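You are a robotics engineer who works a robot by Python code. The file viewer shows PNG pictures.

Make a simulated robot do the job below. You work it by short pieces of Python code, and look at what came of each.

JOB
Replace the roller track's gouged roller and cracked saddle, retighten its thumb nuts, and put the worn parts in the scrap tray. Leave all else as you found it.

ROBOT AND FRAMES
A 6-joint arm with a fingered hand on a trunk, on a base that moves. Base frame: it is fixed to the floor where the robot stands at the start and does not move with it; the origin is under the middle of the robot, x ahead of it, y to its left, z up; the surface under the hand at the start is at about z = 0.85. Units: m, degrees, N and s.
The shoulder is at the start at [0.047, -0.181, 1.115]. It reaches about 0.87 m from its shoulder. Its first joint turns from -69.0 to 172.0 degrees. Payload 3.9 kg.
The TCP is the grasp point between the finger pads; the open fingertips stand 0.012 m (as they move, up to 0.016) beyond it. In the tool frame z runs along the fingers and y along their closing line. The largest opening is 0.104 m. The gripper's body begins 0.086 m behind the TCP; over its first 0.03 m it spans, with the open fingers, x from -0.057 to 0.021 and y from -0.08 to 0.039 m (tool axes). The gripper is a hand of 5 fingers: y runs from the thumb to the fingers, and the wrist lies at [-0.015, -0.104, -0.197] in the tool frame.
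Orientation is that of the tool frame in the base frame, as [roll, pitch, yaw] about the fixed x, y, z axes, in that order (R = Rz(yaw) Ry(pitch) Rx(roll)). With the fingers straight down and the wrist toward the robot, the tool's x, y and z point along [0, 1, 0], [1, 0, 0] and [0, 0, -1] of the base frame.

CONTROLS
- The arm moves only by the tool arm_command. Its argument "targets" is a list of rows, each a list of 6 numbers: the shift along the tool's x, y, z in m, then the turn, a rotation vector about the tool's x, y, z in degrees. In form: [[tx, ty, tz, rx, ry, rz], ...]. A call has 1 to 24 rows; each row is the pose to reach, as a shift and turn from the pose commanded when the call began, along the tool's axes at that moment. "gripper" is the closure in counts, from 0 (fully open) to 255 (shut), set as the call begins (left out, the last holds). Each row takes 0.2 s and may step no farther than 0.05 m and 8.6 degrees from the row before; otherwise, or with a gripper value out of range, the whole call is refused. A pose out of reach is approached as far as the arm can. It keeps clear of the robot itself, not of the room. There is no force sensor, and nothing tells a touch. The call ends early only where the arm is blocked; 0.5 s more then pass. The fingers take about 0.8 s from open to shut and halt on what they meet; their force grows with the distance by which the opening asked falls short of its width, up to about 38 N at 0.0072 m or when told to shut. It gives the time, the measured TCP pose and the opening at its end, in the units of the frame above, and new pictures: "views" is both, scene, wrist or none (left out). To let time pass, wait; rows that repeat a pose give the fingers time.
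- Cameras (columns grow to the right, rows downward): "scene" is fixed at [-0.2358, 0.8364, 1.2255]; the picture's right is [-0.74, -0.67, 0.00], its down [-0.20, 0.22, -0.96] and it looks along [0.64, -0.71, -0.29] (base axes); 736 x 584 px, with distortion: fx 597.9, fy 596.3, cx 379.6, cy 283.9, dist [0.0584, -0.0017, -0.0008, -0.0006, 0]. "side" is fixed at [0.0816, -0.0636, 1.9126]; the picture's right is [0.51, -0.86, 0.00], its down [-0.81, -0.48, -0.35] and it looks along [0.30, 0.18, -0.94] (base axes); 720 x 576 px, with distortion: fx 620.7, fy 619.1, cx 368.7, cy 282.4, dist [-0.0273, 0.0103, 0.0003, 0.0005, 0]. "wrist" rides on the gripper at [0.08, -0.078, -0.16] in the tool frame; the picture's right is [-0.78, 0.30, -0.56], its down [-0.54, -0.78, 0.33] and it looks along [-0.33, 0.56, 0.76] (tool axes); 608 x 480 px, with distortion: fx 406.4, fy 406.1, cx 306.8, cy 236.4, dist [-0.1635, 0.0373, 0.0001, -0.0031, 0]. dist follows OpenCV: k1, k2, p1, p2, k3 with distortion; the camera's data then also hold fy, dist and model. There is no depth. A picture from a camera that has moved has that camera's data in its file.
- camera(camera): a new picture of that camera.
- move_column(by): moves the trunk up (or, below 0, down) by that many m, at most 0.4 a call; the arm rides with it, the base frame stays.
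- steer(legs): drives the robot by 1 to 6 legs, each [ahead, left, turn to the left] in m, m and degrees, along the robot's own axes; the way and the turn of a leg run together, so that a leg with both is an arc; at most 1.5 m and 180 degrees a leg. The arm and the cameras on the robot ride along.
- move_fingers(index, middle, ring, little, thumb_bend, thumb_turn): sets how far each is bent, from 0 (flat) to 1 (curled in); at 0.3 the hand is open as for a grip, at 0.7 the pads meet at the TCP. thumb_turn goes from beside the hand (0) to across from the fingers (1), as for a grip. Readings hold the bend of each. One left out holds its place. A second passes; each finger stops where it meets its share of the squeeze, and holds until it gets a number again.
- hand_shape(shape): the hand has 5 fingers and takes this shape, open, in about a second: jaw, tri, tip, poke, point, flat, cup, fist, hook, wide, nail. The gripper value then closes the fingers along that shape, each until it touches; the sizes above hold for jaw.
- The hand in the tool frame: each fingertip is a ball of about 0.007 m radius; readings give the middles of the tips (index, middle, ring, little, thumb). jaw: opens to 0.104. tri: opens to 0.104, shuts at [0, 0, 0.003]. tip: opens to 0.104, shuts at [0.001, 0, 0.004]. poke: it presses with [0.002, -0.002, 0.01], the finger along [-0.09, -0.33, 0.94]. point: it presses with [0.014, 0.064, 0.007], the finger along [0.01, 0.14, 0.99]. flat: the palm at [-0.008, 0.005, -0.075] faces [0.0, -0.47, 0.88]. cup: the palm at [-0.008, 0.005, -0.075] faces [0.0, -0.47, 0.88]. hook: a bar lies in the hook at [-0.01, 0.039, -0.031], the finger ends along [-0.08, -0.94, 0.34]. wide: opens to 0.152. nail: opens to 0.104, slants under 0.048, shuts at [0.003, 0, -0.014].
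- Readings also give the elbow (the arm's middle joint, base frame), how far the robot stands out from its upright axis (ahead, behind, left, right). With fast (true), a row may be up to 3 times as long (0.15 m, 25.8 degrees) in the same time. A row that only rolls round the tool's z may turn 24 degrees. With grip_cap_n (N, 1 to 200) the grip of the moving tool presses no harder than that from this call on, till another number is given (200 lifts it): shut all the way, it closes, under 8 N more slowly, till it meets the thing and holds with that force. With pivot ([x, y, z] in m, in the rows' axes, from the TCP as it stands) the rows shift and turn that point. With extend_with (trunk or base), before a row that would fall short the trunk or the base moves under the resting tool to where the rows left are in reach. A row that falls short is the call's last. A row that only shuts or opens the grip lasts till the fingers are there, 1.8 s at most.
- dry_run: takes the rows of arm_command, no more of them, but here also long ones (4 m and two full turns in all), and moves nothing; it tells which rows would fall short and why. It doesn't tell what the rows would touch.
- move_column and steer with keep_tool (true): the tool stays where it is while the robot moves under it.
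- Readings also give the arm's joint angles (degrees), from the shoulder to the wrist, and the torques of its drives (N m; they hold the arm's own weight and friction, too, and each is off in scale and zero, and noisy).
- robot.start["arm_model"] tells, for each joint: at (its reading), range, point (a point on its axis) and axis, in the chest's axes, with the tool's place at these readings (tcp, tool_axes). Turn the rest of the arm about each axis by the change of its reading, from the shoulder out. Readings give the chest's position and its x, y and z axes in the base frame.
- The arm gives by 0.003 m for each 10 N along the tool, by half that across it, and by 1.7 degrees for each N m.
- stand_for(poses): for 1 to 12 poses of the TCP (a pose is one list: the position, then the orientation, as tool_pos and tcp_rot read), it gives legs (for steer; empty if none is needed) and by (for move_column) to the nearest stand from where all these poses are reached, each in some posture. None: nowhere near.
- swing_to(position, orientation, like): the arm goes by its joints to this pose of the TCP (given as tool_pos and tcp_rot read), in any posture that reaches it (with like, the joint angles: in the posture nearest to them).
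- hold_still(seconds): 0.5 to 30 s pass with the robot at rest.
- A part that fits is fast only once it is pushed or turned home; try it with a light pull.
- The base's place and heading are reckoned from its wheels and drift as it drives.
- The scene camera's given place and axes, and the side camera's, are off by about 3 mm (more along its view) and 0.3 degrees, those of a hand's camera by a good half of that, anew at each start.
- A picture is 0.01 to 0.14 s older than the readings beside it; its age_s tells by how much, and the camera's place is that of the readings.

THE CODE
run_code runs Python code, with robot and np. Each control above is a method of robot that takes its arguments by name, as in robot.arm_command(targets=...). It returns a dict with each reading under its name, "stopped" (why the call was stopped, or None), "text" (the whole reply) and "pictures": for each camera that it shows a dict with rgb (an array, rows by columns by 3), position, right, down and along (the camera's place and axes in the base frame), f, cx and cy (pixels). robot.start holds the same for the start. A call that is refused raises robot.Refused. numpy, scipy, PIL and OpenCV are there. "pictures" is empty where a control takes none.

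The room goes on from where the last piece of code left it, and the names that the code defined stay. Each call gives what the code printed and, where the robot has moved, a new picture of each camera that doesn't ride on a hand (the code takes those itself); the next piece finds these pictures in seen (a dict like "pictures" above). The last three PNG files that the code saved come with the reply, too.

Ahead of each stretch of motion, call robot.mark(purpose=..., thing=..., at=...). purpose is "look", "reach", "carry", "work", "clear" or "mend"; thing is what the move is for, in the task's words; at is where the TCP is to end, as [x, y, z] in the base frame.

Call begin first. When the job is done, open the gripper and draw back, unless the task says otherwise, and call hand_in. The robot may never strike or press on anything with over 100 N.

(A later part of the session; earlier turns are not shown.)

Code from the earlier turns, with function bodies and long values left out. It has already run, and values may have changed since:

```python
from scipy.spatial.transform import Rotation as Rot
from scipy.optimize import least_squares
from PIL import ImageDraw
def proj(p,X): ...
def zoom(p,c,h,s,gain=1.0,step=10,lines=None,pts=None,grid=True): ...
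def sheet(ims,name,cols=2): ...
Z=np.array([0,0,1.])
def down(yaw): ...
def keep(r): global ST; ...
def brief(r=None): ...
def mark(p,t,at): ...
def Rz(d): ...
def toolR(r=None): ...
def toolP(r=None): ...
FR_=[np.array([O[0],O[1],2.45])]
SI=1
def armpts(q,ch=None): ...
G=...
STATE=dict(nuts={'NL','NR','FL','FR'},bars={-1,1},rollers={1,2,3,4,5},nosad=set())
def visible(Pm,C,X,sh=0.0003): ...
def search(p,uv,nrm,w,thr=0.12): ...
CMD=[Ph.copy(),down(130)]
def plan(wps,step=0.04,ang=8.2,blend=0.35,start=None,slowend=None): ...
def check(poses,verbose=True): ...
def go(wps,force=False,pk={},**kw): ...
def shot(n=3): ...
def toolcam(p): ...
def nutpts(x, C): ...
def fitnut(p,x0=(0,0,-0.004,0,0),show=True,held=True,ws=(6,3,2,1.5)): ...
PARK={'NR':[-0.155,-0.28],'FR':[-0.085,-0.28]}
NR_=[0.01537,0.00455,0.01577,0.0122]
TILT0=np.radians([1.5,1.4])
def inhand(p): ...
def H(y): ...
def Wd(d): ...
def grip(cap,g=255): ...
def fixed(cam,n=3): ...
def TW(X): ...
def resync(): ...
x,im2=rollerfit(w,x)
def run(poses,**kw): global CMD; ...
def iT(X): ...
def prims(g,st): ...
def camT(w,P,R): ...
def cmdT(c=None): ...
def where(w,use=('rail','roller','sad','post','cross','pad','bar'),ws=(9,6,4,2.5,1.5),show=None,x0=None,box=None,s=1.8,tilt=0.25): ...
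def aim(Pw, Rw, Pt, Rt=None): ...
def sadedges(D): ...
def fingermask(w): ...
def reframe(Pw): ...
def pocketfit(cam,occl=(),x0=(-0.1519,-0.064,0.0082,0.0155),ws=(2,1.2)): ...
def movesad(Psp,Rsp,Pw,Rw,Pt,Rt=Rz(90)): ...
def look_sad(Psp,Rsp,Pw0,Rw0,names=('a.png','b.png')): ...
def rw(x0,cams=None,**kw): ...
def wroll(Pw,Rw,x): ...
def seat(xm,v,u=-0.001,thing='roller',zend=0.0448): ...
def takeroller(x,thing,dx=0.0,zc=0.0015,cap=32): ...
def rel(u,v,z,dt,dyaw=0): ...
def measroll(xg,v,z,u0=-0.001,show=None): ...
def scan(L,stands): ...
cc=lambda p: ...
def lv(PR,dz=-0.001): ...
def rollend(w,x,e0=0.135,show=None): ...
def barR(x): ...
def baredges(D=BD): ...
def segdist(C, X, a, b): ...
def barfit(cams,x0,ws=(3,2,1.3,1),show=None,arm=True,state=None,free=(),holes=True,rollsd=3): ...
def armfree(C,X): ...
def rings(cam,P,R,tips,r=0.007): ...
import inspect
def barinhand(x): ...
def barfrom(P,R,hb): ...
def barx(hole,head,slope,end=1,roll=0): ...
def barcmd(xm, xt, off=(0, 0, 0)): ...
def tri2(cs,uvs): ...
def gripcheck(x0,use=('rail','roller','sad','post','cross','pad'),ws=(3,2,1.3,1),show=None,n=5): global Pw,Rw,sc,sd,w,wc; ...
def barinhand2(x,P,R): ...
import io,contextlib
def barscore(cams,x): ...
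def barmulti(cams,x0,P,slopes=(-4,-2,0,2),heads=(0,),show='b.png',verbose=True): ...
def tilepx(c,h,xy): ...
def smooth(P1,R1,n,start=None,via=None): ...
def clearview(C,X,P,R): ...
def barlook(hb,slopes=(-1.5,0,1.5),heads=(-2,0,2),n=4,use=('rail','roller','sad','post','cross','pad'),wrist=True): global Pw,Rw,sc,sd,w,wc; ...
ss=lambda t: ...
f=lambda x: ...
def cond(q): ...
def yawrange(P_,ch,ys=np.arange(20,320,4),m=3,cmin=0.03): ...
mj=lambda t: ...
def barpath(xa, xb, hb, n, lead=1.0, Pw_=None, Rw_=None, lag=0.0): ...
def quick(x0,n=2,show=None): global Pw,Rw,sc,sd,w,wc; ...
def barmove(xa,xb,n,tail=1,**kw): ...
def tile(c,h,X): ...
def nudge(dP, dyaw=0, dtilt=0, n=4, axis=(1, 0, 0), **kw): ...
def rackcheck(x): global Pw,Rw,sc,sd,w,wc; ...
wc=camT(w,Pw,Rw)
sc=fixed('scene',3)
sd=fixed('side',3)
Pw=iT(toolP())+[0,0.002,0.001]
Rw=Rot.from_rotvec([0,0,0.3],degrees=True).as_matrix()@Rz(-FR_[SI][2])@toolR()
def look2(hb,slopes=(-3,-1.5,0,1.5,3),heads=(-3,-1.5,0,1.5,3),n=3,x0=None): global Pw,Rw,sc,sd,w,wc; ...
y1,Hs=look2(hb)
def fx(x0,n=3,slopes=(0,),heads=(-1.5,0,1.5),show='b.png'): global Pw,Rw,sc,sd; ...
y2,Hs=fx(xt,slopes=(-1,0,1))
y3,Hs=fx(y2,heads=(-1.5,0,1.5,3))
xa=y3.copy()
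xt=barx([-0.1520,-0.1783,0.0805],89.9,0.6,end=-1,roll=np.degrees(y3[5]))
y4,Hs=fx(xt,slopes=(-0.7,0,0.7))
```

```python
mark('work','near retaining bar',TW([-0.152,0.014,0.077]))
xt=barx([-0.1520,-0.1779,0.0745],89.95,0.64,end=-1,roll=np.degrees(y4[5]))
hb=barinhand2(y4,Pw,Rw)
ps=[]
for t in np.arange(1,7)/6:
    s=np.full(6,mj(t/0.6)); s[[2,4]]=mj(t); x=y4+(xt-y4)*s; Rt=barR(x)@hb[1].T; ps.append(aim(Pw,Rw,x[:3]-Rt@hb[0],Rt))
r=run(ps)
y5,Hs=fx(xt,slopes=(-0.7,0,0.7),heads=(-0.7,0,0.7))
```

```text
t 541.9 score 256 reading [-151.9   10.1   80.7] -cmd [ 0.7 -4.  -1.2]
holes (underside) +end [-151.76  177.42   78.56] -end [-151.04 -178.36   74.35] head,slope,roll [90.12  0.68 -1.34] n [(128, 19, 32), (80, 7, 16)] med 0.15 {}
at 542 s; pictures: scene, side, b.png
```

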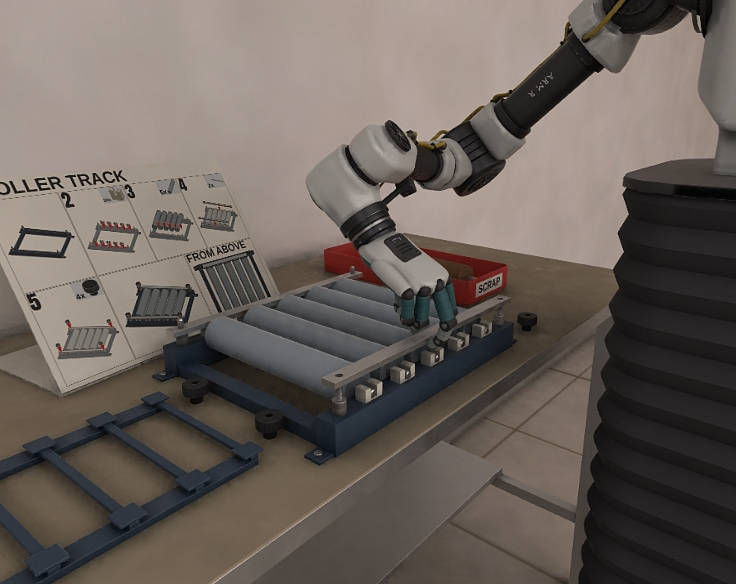

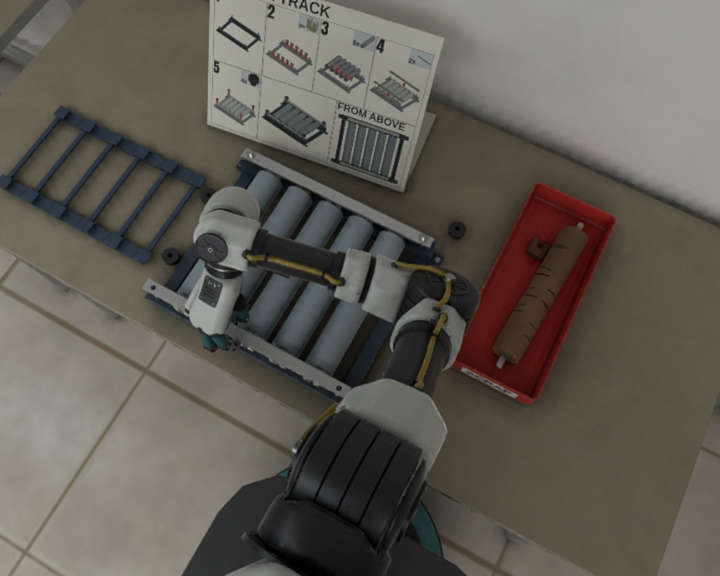

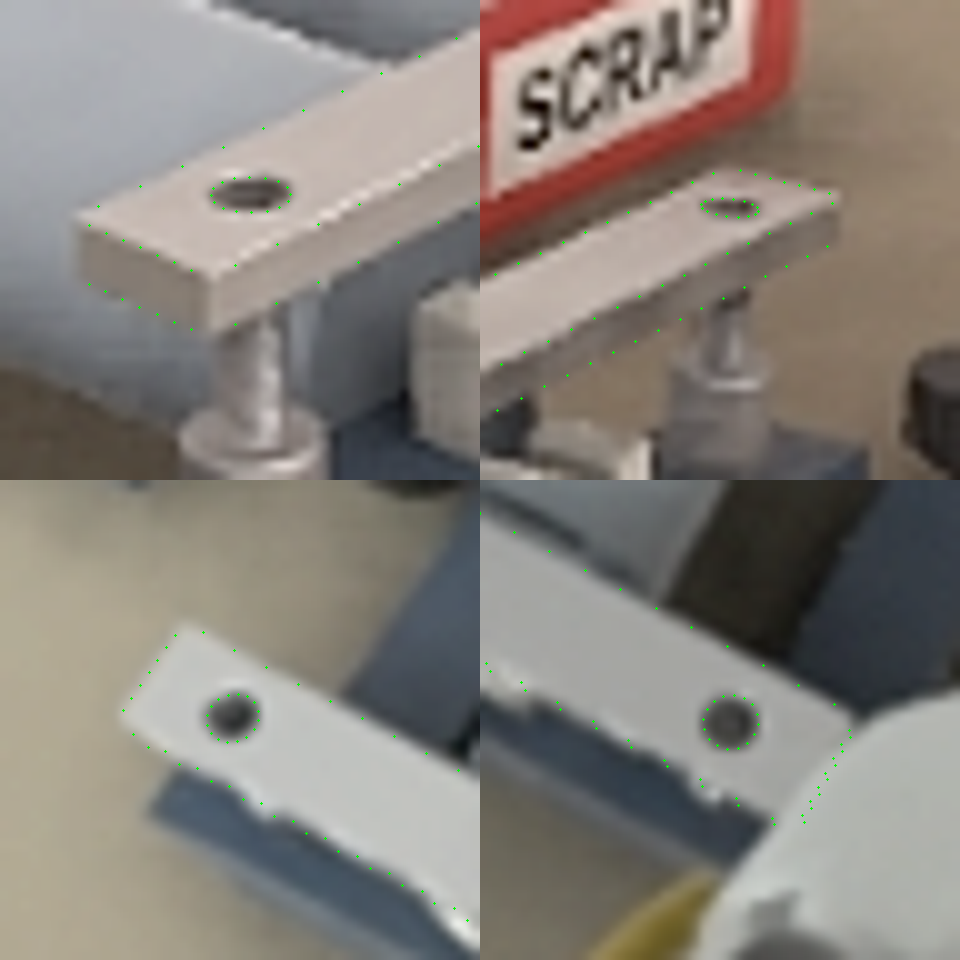

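```python
r=nudge([0,0.1,-4.8],dtilt=-0.8,n=4)
xt=barx([-0.1520,-0.178,0.0715],90,0.1,end=-1,roll=np.degrees(y5[5]))
y6,Hs=fx(xt,slopes=(-1,0,1),heads=(-0.5,0,0.5))
```

```text
t 543.1 score 255 reading [-151.    11.4   79. ] -cmd [ 1.6 -2.8  1.8]
holes (underside) +end [-151.69  178.57   76.96] -end [-151.06 -177.22   74.08] head,slope,roll [90.1   0.46 -2.63] n [(126, 18, 32), (82, 7, 16)] med 0.15 {}
at 543 s; pictures: scene, side, b.png
```

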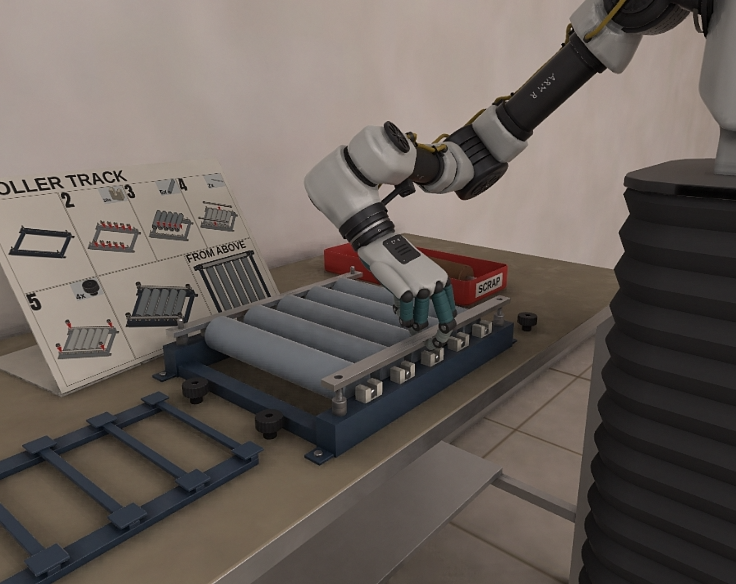

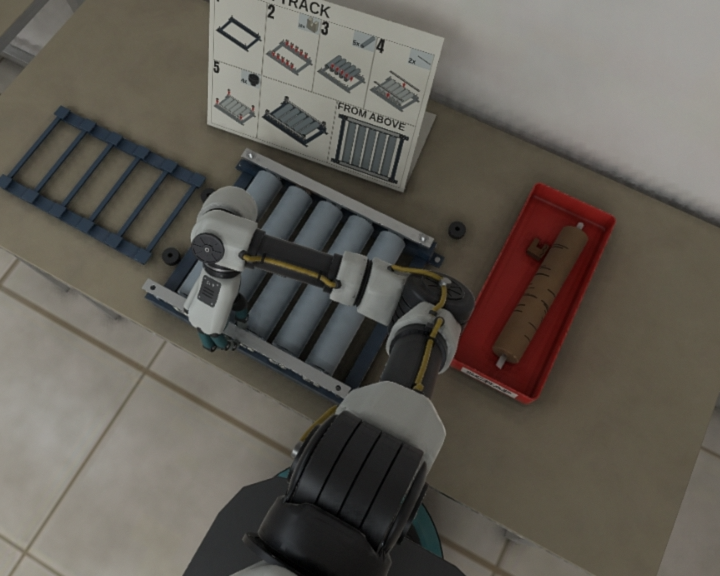

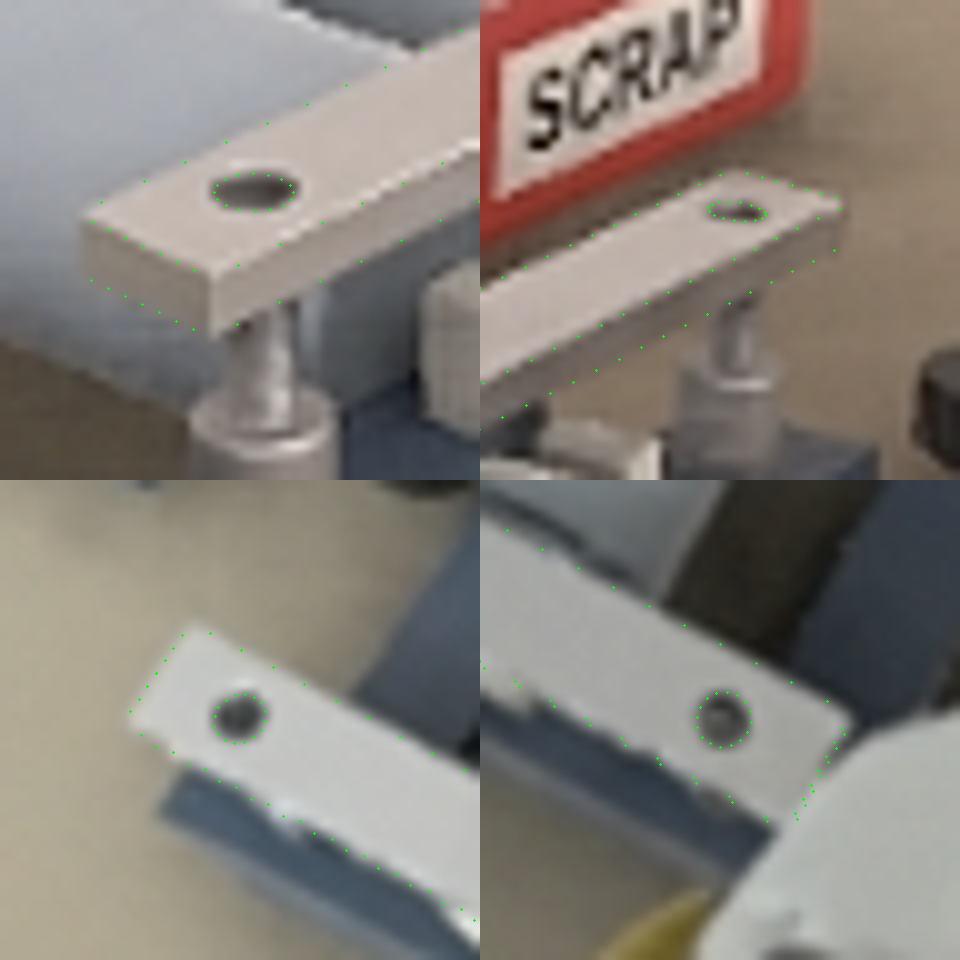

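```python
mark('clear','near retaining bar',CMD[0]+[0,0,0.02])
ps=[(CMD[0]+Wd([0,-0.0005,z]),CMD[1]) for z in (0.0015,0.003,0.008,0.02)]
r=run(ps,gripper=172); brief(r)
sc=fixed('scene',3); sd=fixed('side',3)
for sl,zr in ((0,0.0572),(3.1,0.0577)):
    y7,Hs=barfit([sc,sd],barx([-0.152,-0.178,zr],90,sl,end=-1),ws=(3,2,1.3,1),rollsd=3,show='b%d.png'%sl); print(barscore([sc,sd],y7))
```

```text
t 544.4 stop None pos [0.1982, 0.2653, 0.9441] rot [178.2, -9.3, -89.7] w 0.0354 
  q [-2.6, 49.7, 0.0, 110.3, 89.9, -93.4, -62.9] tq [5.9, 7.07, -0.5, 4.32, -0.01, 0.1, 0.15] base [-0.0941, -0.0556, 93.3] chest [-0.0859, -0.0889, 1.3529]
holes (underside) +end [-151.58  178.14   57.08] -end [-151.11 -177.66   57.18] head,slope,roll [90.08 -0.02 -0.58] n [(158, 19, 25), (83, 7, 14)] med 0.15 {}
[190, 79]
holes (underside) +end [-154.24  177.51   76.41] -end [-151.28 -177.77   57.38] head,slope,roll [90.48  3.07 -1.49] n [(50, 7, 14), (85, 0, 9)] med 0.29 {}
[42, 69]
at 544 s; pictures: scene, side, b0.png, b3.png
```

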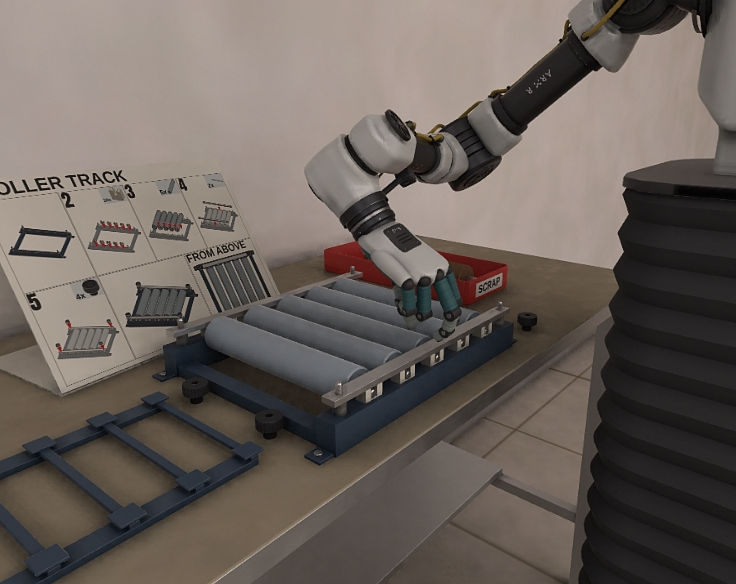

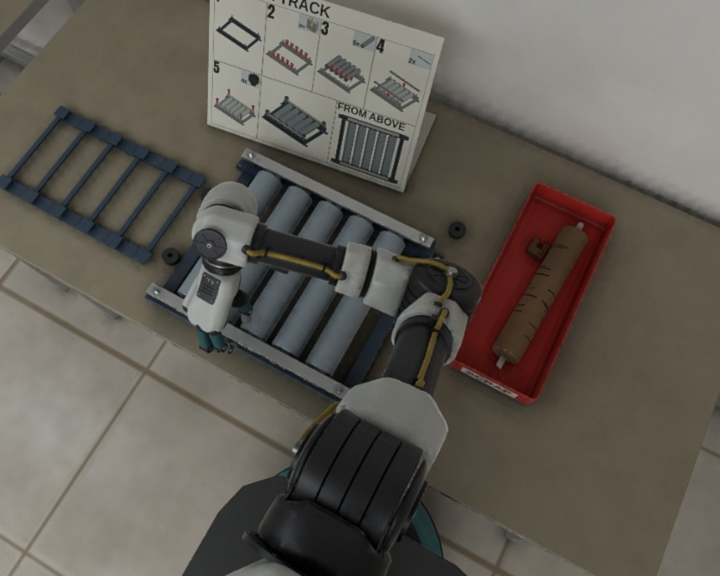

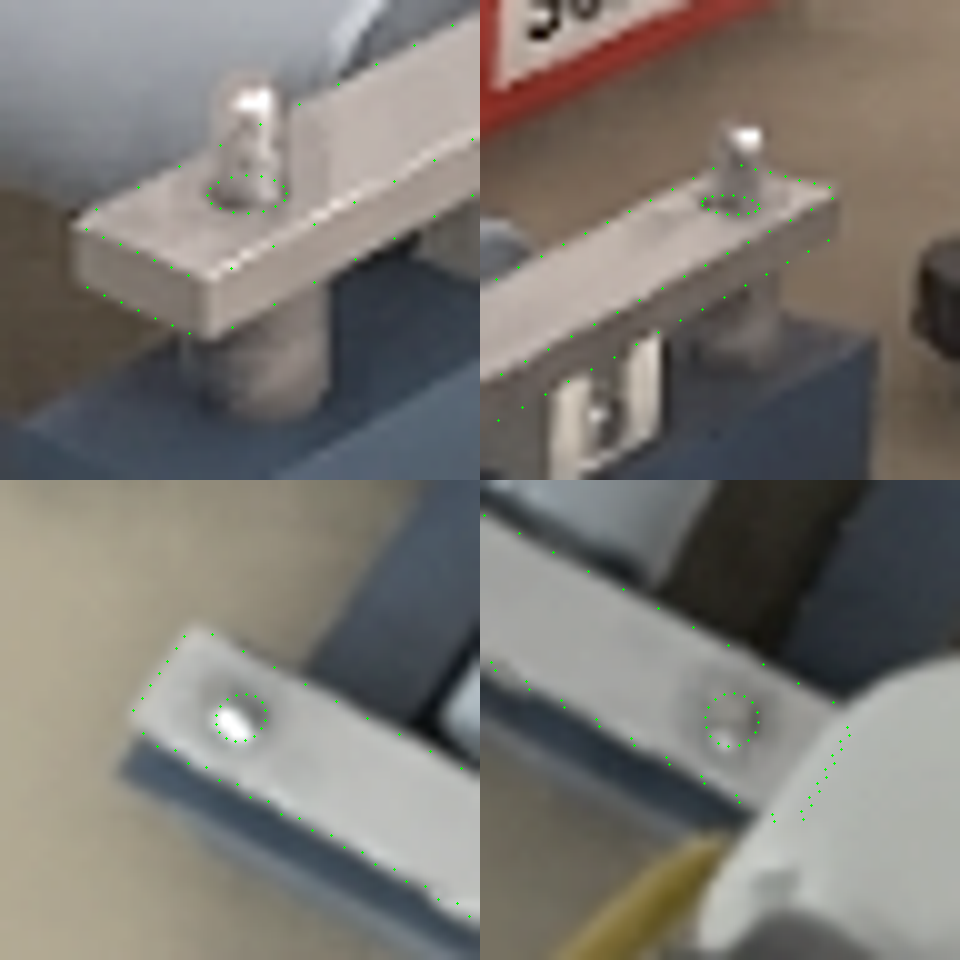

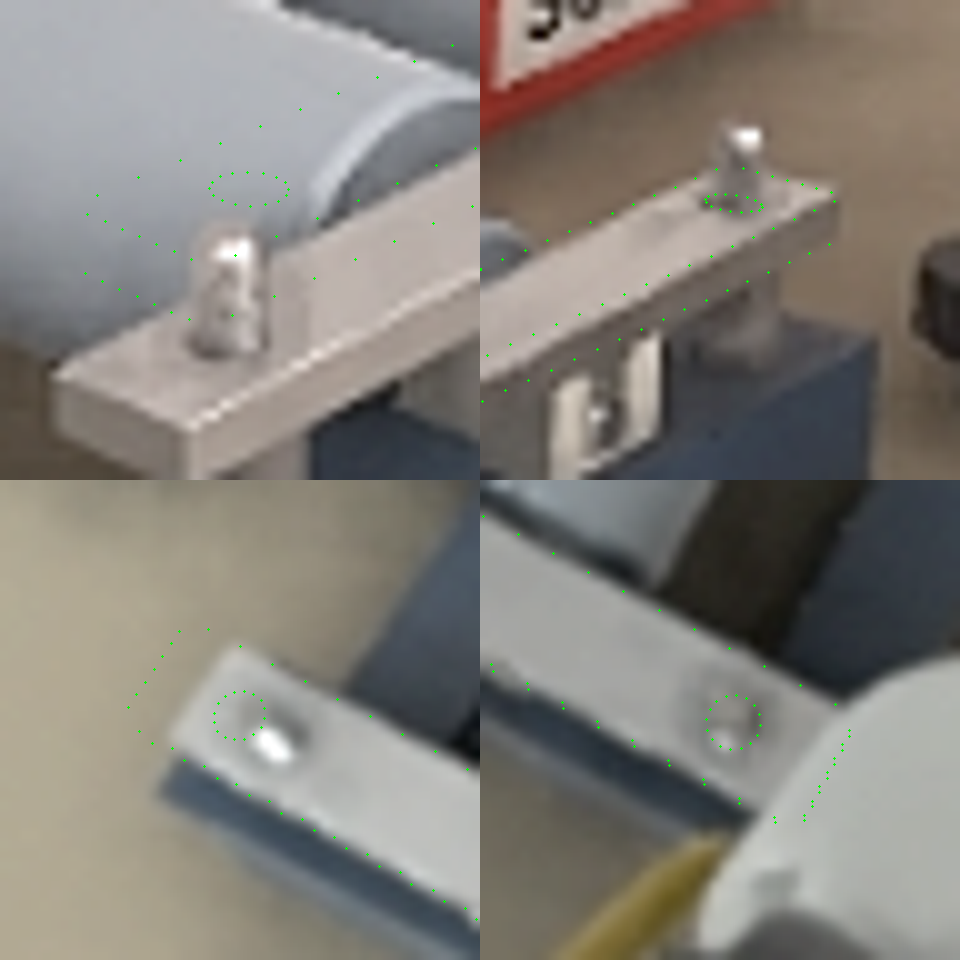

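```python
STATE['bars']={1,-1}
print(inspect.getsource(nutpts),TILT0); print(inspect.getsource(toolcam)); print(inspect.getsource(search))
g=np.array(PARK['NL']+[0.023]); Rg=down(H(262))
mark('reach','near left thumb nut',TW(g))
ps=plan([(TW([-0.13,0.07,0.108]),down(H(265))),(TW([g[0]-0.002,g[1]-0.012,0.10]),Rg),(TW(g+[0,0,0.032]),Rg,0.02)]); assert check(ps)>0
r=run(ps,gripper=140); brief(r)
sc=fixed('scene',3); sd=fixed('side',3); w=shot(2); Pw,Rw=where(w,show='w.png')
zoom(sc,proj(sc,g+[0,0,0.015]),(60,45),10,1.5,grid=False,pts=[Pw+Rw@np.array(t) for t in np.array(ST['fingertips'])[[0,1,4]]]+[g+[0,0,0.003]]).save('a.png')
```

```text
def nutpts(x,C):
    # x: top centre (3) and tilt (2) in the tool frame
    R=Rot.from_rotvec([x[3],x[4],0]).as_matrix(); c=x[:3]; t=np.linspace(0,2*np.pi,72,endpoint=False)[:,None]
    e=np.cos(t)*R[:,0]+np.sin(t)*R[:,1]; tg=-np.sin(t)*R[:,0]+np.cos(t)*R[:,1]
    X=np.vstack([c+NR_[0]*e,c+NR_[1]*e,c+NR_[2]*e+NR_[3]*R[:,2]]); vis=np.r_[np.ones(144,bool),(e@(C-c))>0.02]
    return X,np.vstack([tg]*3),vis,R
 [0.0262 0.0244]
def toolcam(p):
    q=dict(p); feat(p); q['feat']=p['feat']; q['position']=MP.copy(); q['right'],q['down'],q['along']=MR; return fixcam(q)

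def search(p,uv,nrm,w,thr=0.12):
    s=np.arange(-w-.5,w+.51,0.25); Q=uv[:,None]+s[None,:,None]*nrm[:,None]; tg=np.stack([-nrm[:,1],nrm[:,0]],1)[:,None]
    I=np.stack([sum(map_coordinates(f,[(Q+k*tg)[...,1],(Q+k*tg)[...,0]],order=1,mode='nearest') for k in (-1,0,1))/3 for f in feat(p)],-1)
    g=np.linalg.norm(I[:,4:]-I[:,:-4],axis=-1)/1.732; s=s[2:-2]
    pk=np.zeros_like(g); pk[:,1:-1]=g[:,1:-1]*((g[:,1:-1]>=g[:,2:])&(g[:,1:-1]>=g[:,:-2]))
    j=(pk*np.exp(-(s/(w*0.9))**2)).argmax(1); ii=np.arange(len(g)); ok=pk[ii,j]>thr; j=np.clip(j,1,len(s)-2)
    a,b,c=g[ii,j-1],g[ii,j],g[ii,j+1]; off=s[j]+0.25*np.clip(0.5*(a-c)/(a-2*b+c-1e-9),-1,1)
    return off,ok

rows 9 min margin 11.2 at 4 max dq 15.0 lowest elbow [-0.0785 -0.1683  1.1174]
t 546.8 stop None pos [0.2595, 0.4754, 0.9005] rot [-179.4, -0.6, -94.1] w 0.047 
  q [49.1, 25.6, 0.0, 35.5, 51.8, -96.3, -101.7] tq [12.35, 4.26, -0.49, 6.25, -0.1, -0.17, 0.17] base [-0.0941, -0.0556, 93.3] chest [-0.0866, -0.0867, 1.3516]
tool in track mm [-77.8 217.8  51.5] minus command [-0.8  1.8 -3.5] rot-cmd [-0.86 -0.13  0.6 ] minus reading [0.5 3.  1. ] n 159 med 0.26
at 547 s; pictures: scene, side, w.png, a.png
```

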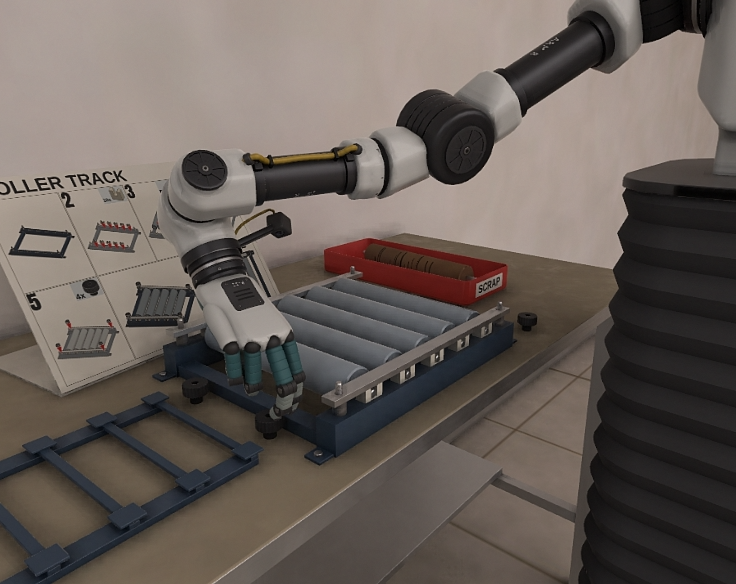

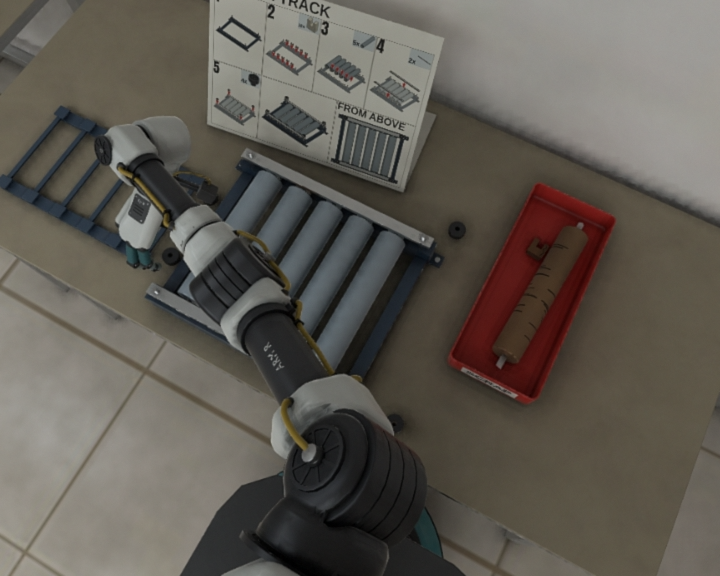

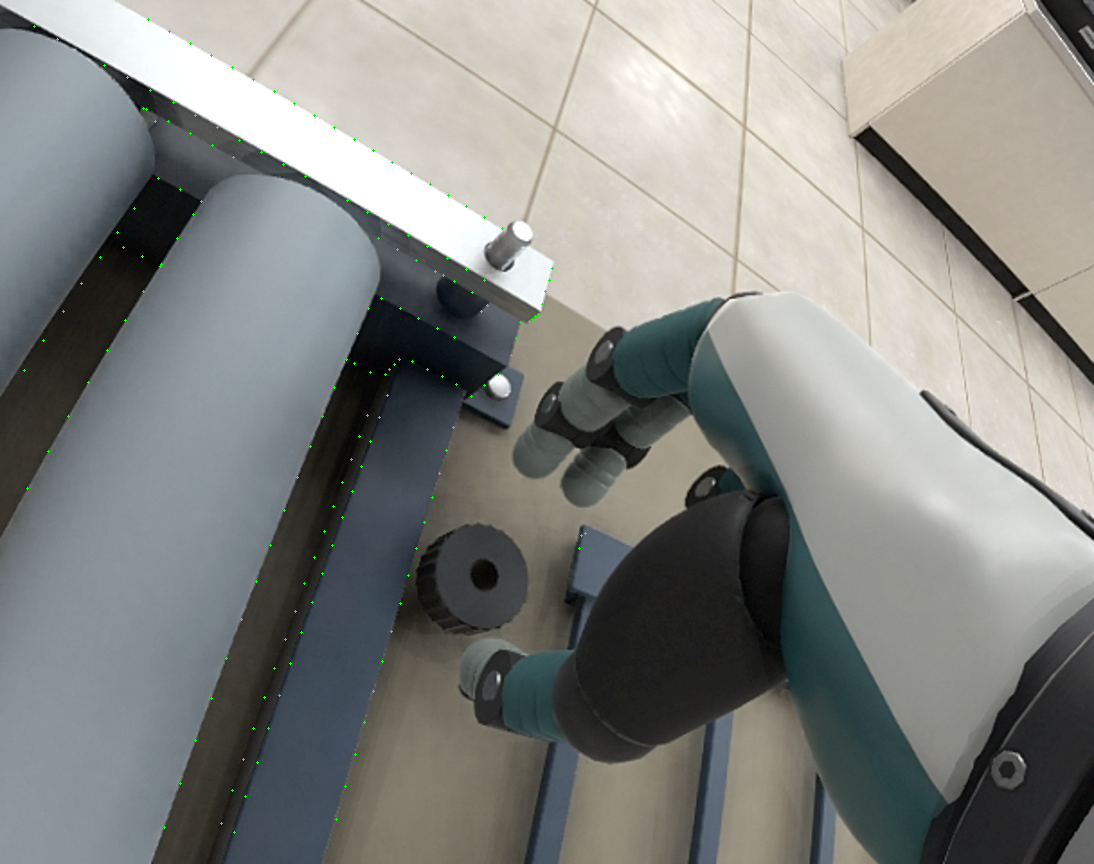

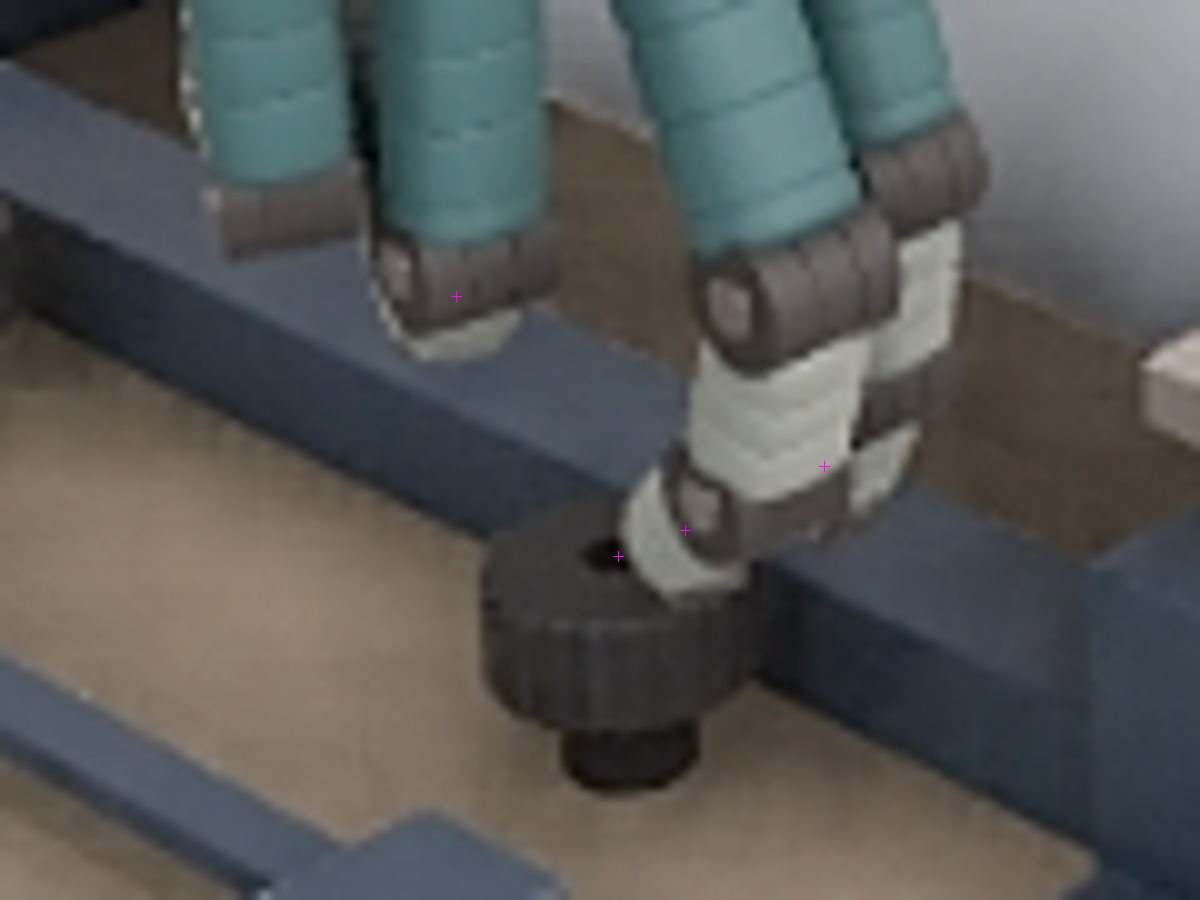

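```python
print(NR_)
def nutT(w,Pw,Rw,guess,held=False,show=True):
    # nut top centre in the track frame, on the wrist camera's ray at the guessed height
    x0=Rw.T@(np.asarray(guess)-Pw); up=-Rw.T@Z
    x,Rn,im,e=fitnut(w,x0=list(x0)+[-up[1],up[0]],held=held,show=show); C=Pw+Rw@toolcam(w)['position']; d=Pw+Rw@x[:3]-C; X=C+d*(guess[2]-C[2])/d[2]
    print('nut',(X*1e3).round(1),'in tool',(Rw.T@(X-Pw)*1e3).round(1),'free z',((Pw+Rw@x[:3])[2]*1e3).round(1),'fit',round(e,2)); return X,im
X,im=nutT(w,Pw,Rw,g+[0,0,0.003]); 
Rt=Rz(262)@down(0) if False else down(262)
P,R=aim(Pw,Rw,X-[0,0,0.0028],Rt)
r=go([(P+[0,0,0.014],R,0.012),(P,R,0.009)]); brief(r)
w=shot(2); Pw,Rw=where(w); X2,im2=nutT(w,Pw,Rw,X,held=True); sheet([im,im2],'n.png')
```

```text
[0.01537, 0.00455, 0.01577, 0.0122]
nut [-77.4 215.9  26. ] in tool [ 1.4 -0.6 25.6] free z 27.1 fit 0.19
rows 5 min margin -99.0 at 3 max dq 5.0 lowest elbow [-0.1339 -0.0429  1.1802]
Traceback (most recent call last):
  File "code229", line 10, in <module>
    r=go([(P+[0,0,0.014],R,0.012),(P,R,0.009)]); brief(r)
  File "code21", line 43, in go
    assert force or m>0,'out of reach'
           ^^^^^^^^^^^^
AssertionError: out of reach
at 547 s; pictures: none, as the robot has not moved
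```

```python
r=keep(robot.move_column(by=-0.04,keep_tool=True)); brief(r); resync()
w=shot(2); Pw,Rw=where(w); X,im=nutT(w,Pw,Rw,X)
P,R=aim(Pw,Rw,X-[0,0,0.002],Rt)
r=go([(P+[0,0,0.014],R,0.012),(P,R,0.009)]); brief(r)
w=shot(2); Pw,Rw=where(w); X2,im2=nutT(w,Pw,Rw,X,held=True); sheet([im,im2],'n.png')
```

```text
t 548.1 stop None pos [0.2596, 0.4751, 0.9031] rot [-179.4, -0.6, -94.1] w 0.047 
  q [44.8, 27.7, 0.0, 50.2, 56.1, -102.6, -93.1] tq [12.23, 4.3, -0.49, 6.07, -0.15, 0.05, 0.15] base [-0.0941, -0.0556, 93.3] chest [-0.0871, -0.0849, 1.315]
true command - my record (mm) [-1.6 -2.7 -2.6]  reading - record [-1.1 -1.6 -1.9]
tool in track mm [-77.5 217.2  53.2] minus command [-0.5  1.2 -1.8] rot-cmd [-0.74 -0.17  0.6 ] minus reading [-1.1  0.1  0.1] n 163 med 0.33
nut [-77.4 216.1  26. ] in tool [ 0.8 -0.1 27.2] free z 27.4 fit 0.23
rows 5 min margin 13.5 at 0 max dq 2.0 lowest elbow [-0.122  -0.0628  1.1211]
t 550.2 stop None pos [0.2589, 0.4715, 0.8749] rot [-179.6, -0.1, -94.5] w 0.047 
  q [43.9, 27.0, 0.0, 46.4, 55.4, -98.6, -96.5] tq [12.37, 4.78, -0.57, 6.33, -0.07, -0.07, 0.2] base [-0.0941, -0.0556, 93.3] chest [-0.087, -0.0849, 1.3151]
tool in track mm [-77.5 213.5  24.2] minus command [-0.6 -1.4 -1.7] rot-cmd [-0.93 -0.39  0.72] minus reading [-0.2 -0.  -0.7] n 139 med 0.21
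nut [-77.3 216.   26. ] in tool [-2.5  0.1 -1.8] free z 28.0 fit 0.27
at 550 s; pictures: scene, side, n.png
```

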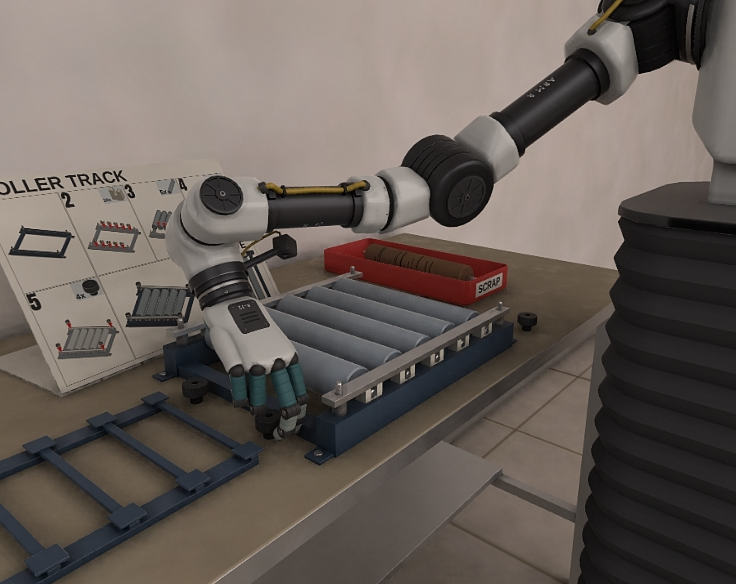

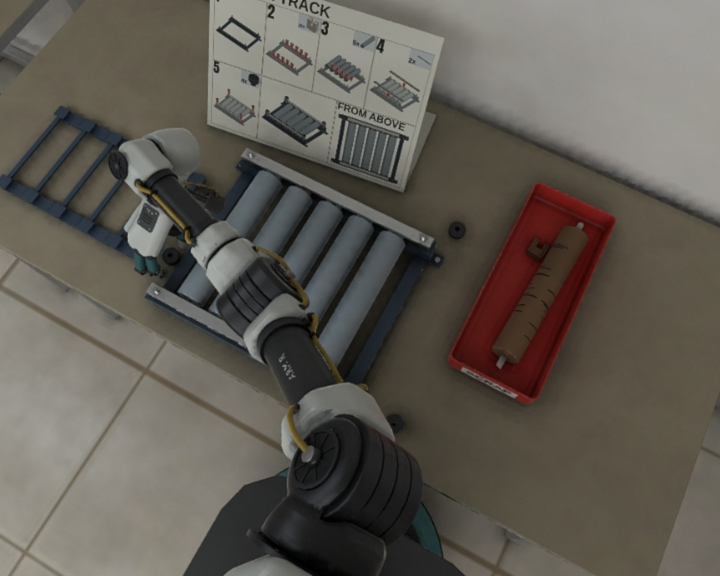

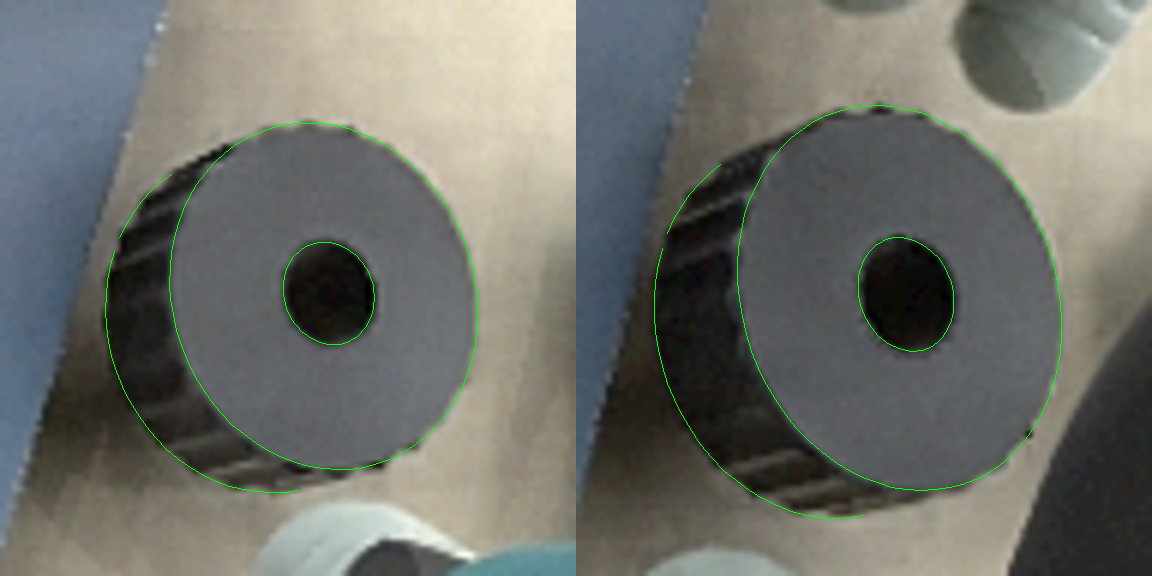

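```python
r=run(smooth(CMD[0]+Wd([0.0001,0.0021,-0.0006]),CMD[1],2))
r=grip(20); brief(r); print(np.array(ST['fingertips'])[[0,1,4]]*1e3)
w=shot(2); Pw,Rw=where(w); X3,im=nutT(w,Pw,Rw,X,held=True); c_,Rn,im2=inhand(w); sheet([im,im2],'n.png')
```

```text
t 552.8 stop None pos [0.2595, 0.475, 0.8734] rot [-179.7, -0.1, -94.5] w 0.0232 
  q [45.1, 26.7, 0.0, 44.5, 54.7, -98.3, -97.3] tq [12.46, 4.48, -0.51, 6.28, -0.08, -0.06, 0.15] base [-0.0941, -0.0556, 93.3] chest [-0.0871, -0.0848, 1.3151]
[[  9.   16.8   3.6]
 [ -9.1  19.7   4.2]
 [ -1.3 -22.3   2.9]]
tool in track mm [-77.8 216.1  23.8] minus command [-1.  -0.8 -1.4] rot-cmd [-0.98 -0.31  0.71] minus reading [-1.3 -0.9  0.4] n 140 med 0.18
nut [-78.4 218.3  26. ] in tool [-2.   0.9 -2.2] free z 29.5 fit 0.23
nut in hand [-0.2 -0.9 -5.6] [ 1.7 -2.9] fit 0.23
at 553 s; pictures: scene, side, n.png
```

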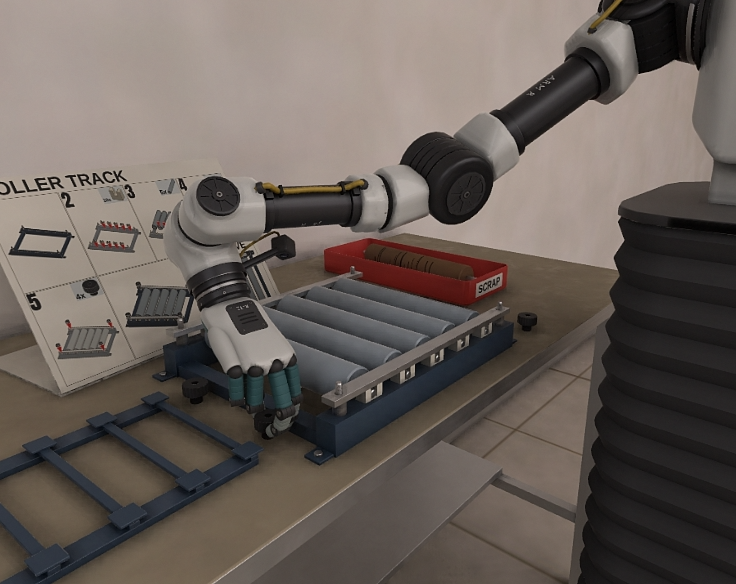

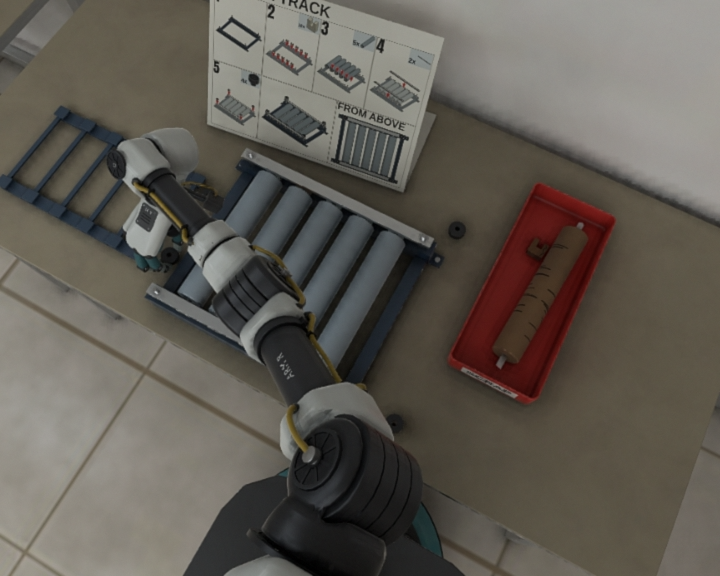

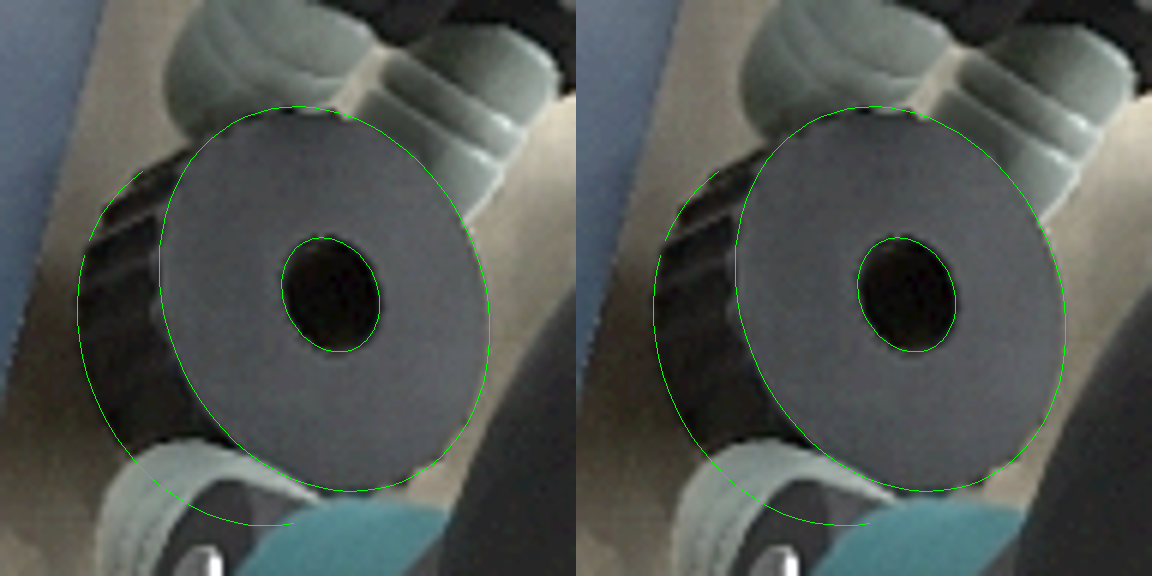

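```python
ND=dict(r=0.01545,rh=0.00455,rb=0.0074,hh=0.0125,H=0.026,r2=0.0157)
def nutR(x): return Rot.from_rotvec([x[3],x[4],0]).as_matrix()
def nutedges(x,C,D=ND):
    R=nutR(x); c=x[:3]; a=R[:,2]; t=np.linspace(0,2*np.pi,48,endpoint=False)[:,None]
    e=np.cos(t)*R[:,0]+np.sin(t)*R[:,1]; tg=-np.sin(t)*R[:,0]+np.cos(t)*R[:,1]; d=C-c; dp=d-(d@a)*a; dp/=np.linalg.norm(dp); sd_=np.cross(a,dp); fr=e@dp
    X=[c+D['r']*e,c+D['rh']*e[::2],c+D['r2']*e-D['hh']*a,c+D['rb']*e[::2]-D['H']*a]; T=[tg,tg[::2],tg,tg[::2]]; V=[np.ones(48,bool),np.ones(24,bool),fr>0.05,fr[::2]>0.05]; N=['top']*48+['hole']*24+['low']*48+['bot']*24
    for k in (1,-1):
        z=np.linspace(0.002,D['hh']-0.002,5)[:,None]; X.append(c+k*D['r2']*sd_-z*a); T.append(np.tile(a,(5,1))); V.append(np.ones(5,bool)); N+=['hs']*5
        z=np.linspace(D['hh']+0.002,D['H']-0.001,8)[:,None]; X.append(c+k*D['rb']*sd_-z*a); T.append(np.tile(a,(8,1))); V.append(np.ones(8,bool)); N+=['bs']*8
    X=np.vstack(X); T=np.vstack(T); V=np.concatenate(V); N=np.array(N)
    # hidden by the head
    low=np.isin(N,['bot','bs']); r_=C-X; s=((c-D['hh']*a-X)@a)/(r_@a); Q=X+s[:,None]*r_-(c-D['hh']*a)
    V&=~(low&(np.linalg.norm(Q,axis=1)<D['r2']+0.0008))
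    return X,T,V,N
def handfree(C,X,P,R,tips):
    T=lambda p:P+R@np.array(p); caps=[]
    for t in tips[:2]:
        t=np.array(t); caps+=[(T(t),T(t+[0,0.009,-0.012]),0.0088),(T(t+[0,0.009,-0.012]),T(t+[0,0.020,-0.031]),0.0105),(T(t+[0,0.020,-0.031]),T(t+[0,0.02,-0.075]),0.012)]
    t=np.array(tips[4]); caps+=[(T(t),T(t+[0,-0.006,-0.018]),0.0092),(T(t+[0,-0.006,-0.018]),T(t+[0,-0.012,-0.045]),0.0115),(T(t+[0,-0.012,-0.05]),T([0,-0.04,-0.10]),0.018)]
    for t in tips[2:4]:
        t=np.array(t); caps+=[(T(t),T(t+[0,0.035,0.012]),0.013),(T(t+[0,0.035,0.012]),T(t+[0,0.04,-0.03]),0.012)]
    return np.all([segdist(C,X,a,b)>r for a,b,r in caps],axis=0)
def nutfit(cams,x0,ws=(3,2,1.3,1),show='n.png',tiltsd=3,free=(),hand=True,zsd=0.01):
    x=np.r_[np.array(x0,float),[ND[k] for k in free]]; xs=x.copy(); dims=lambda x:{**ND,**dict(zip(free,x[5:]))}
    Pm=[(p[0],p[1]-[0,0,G['z0']])+p[2:] for p in prims(G,{**STATE,'nuts':set()}) if p[-1]!='obst']
    for w_ in ws:
        M=[]
        for c in cams:
            X,Tn,k,nm=nutedges(x,c['position'],dims(x)); uv=proj(c,X); k&=visible(Pm,c['position'],X,0.0005)
            if hand:
                k&=handfree(c['position'],X,Pw,Rw,ST['fingertips'])
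                if 'mask' not in c: k&=armfree2(c['position'],X)
            idx=np.where(k)[0]
            if len(idx)==0: M.append((idx,np.zeros((0,2)),np.zeros((0,2)))); continue
            t=proj(c,X[idx]+1e-4*Tn[idx])-uv[idx]; t/=np.linalg.norm(t,axis=1,keepdims=True); nr=np.stack([-t[:,1],t[:,0]],1)
            off,ok=search(c,uv[idx],nr,w_*(2 if 'mask' in c else 1),0.1); M.append((idx[ok],(uv[idx]+off[:,None]*nr)[ok],nr[ok]))
        def f(x,raw=False):
            e=np.concatenate([((proj(c,nutedges(x,c['position'],dims(x))[0][i])-m)*n).sum(1)*(0.6 if 'mask' in c else 1) for c,(i,m,n) in zip(cams,M) if len(i)])
            if raw: return e
            return np.r_[np.sign(e)*np.sqrt(np.log1p((e/max(0.3,w_/4))**2)+1e-12),(x[3:5]-xs[3:5])/np.radians(tiltsd),(x[:3]-xs[:3])/[0.01,0.01,zsd],(x[5:]-xs[5:])/0.002]
        s=least_squares(f,x,x_scale=[1e-3]*3+[.03,.03]+[1e-3]*len(free)); x=s.x
    B=x[:3]-nutR(x)[:,2]*ND['H']
    print('nut top',(x[:3]*1e3).round(2),'bottom',(B*1e3).round(2),'tilt',np.degrees(x[3:5]).round(1),'n',[len(i) for i,_,_ in M],'med',np.median(np.abs(f(x,True))).round(2),{k:round(v*1e3,2) for k,v in zip(free,x[5:])})
    if show:
        ims=[]
        for c,(i,m,n) in zip(cams,M):
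            ctr=proj(c,x[:3]-[0,0,0.016]); h=int(0.034*c['f']/np.linalg.norm(c['position']-x[:3])); s_=240/h; im=zoom(c,ctr,h,s_,2.2,grid=False); d=ImageDraw.Draw(im); x0_,y0_=int(ctr[0]-h),int(ctr[1]-h)
            for a,b in proj(c,nutedges(x,c['position'],dims(x))[0][i]) if len(i) else []:
                a,b=(a-x0_+.5)*s_,(b-y0_+.5)*s_; d.ellipse([a-1,b-1,a+1,b+1],fill=(0,255,0))
            for k in STUD.values():
                a,b=proj(c,k); a,b=(a-x0_+.5)*s_,(b-y0_+.5)*s_; d.line([(a-4,b),(a+4,b)],fill=(255,0,255)); d.line([(a,b-4),(a,b+4)],fill=(255,0,255))
            ims.append(im)
        sheet(ims,show,cols=3)
    return x[:5],B
def armfree2(C,X):
    A=armpts(np.array(ST['joint angles'],float)); sh,el=iT(A['sh']),iT(A['elbow']); T=lambda p:Pw+Rw@np.array(p)
    caps=[(sh,el,0.06),(el,T([-0.015,-0.104,-0.197]),0.055),(T([-0.015,-0.104,-0.197]),T([-0.015,-0.06,-0.13]),0.05),(T([-0.015,-0.05,-0.12]),T([-0.015,0.015,-0.075]),0.04),(T([0.08,-0.078,-0.16]),T([0,-0.078,-0.16]),0.018)]
    return np.all([segdist(C,X,a,b)>r for a,b,r in caps],axis=0)
STUD={'NL':np.array([-0.1517,0.1778,0.077]),'NR':np.array([-0.1519,-0.1781,0.077]),'FL':np.array([0.1521,0.1779,0.077]),'FR':np.array([0.1519,-0.178,0.077])}
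def snap(n=3,use=('rail','roller','sad','post','cross','pad','bar'),show=None):
    global sc,sd,w,wc,Pw,Rw
    sc=fixed('scene',n); sd=fixed('side',n); w=shot(n); Pw,Rw=where(w,use=use,show=show); wc=camT(w,Pw,Rw); wc['mask']=w['mask']
snap()
xf,_=nutfit([sc,sd],[0.060,0.2221,0.026,0,0],free=('r','rb','hh','r2'),tiltsd=0.1,zsd=0.0002,hand=False,show='n0.png')
xn,B=nutfit([sc,sd,wc],np.r_[X3,0,0])
```

```text
tool in track mm [-77.8 216.2  23.8] minus command [-1.  -0.8 -1.4] rot-cmd [-0.97 -0.31  0.71] minus reading [-1.3 -0.9  0.4] n 141 med 0.2
nut top [ 59.5  221.46  25.58] bottom [ 59.5  221.47  -0.42] tilt [ 0. -0.] n [120, 49] med 0.25 {'r': np.float64(16.04), 'rb': np.float64(7.82), 'hh': np.float64(13.61), 'r2': np.float64(15.46)}
nut top [-78.09 217.88  26.57] bottom [-77.43 218.28   0.58] tilt [ 0.9 -1.5] n [48, 57, 64] med 0.2 {}
at 553 s; pictures: n0.png, n.png
```

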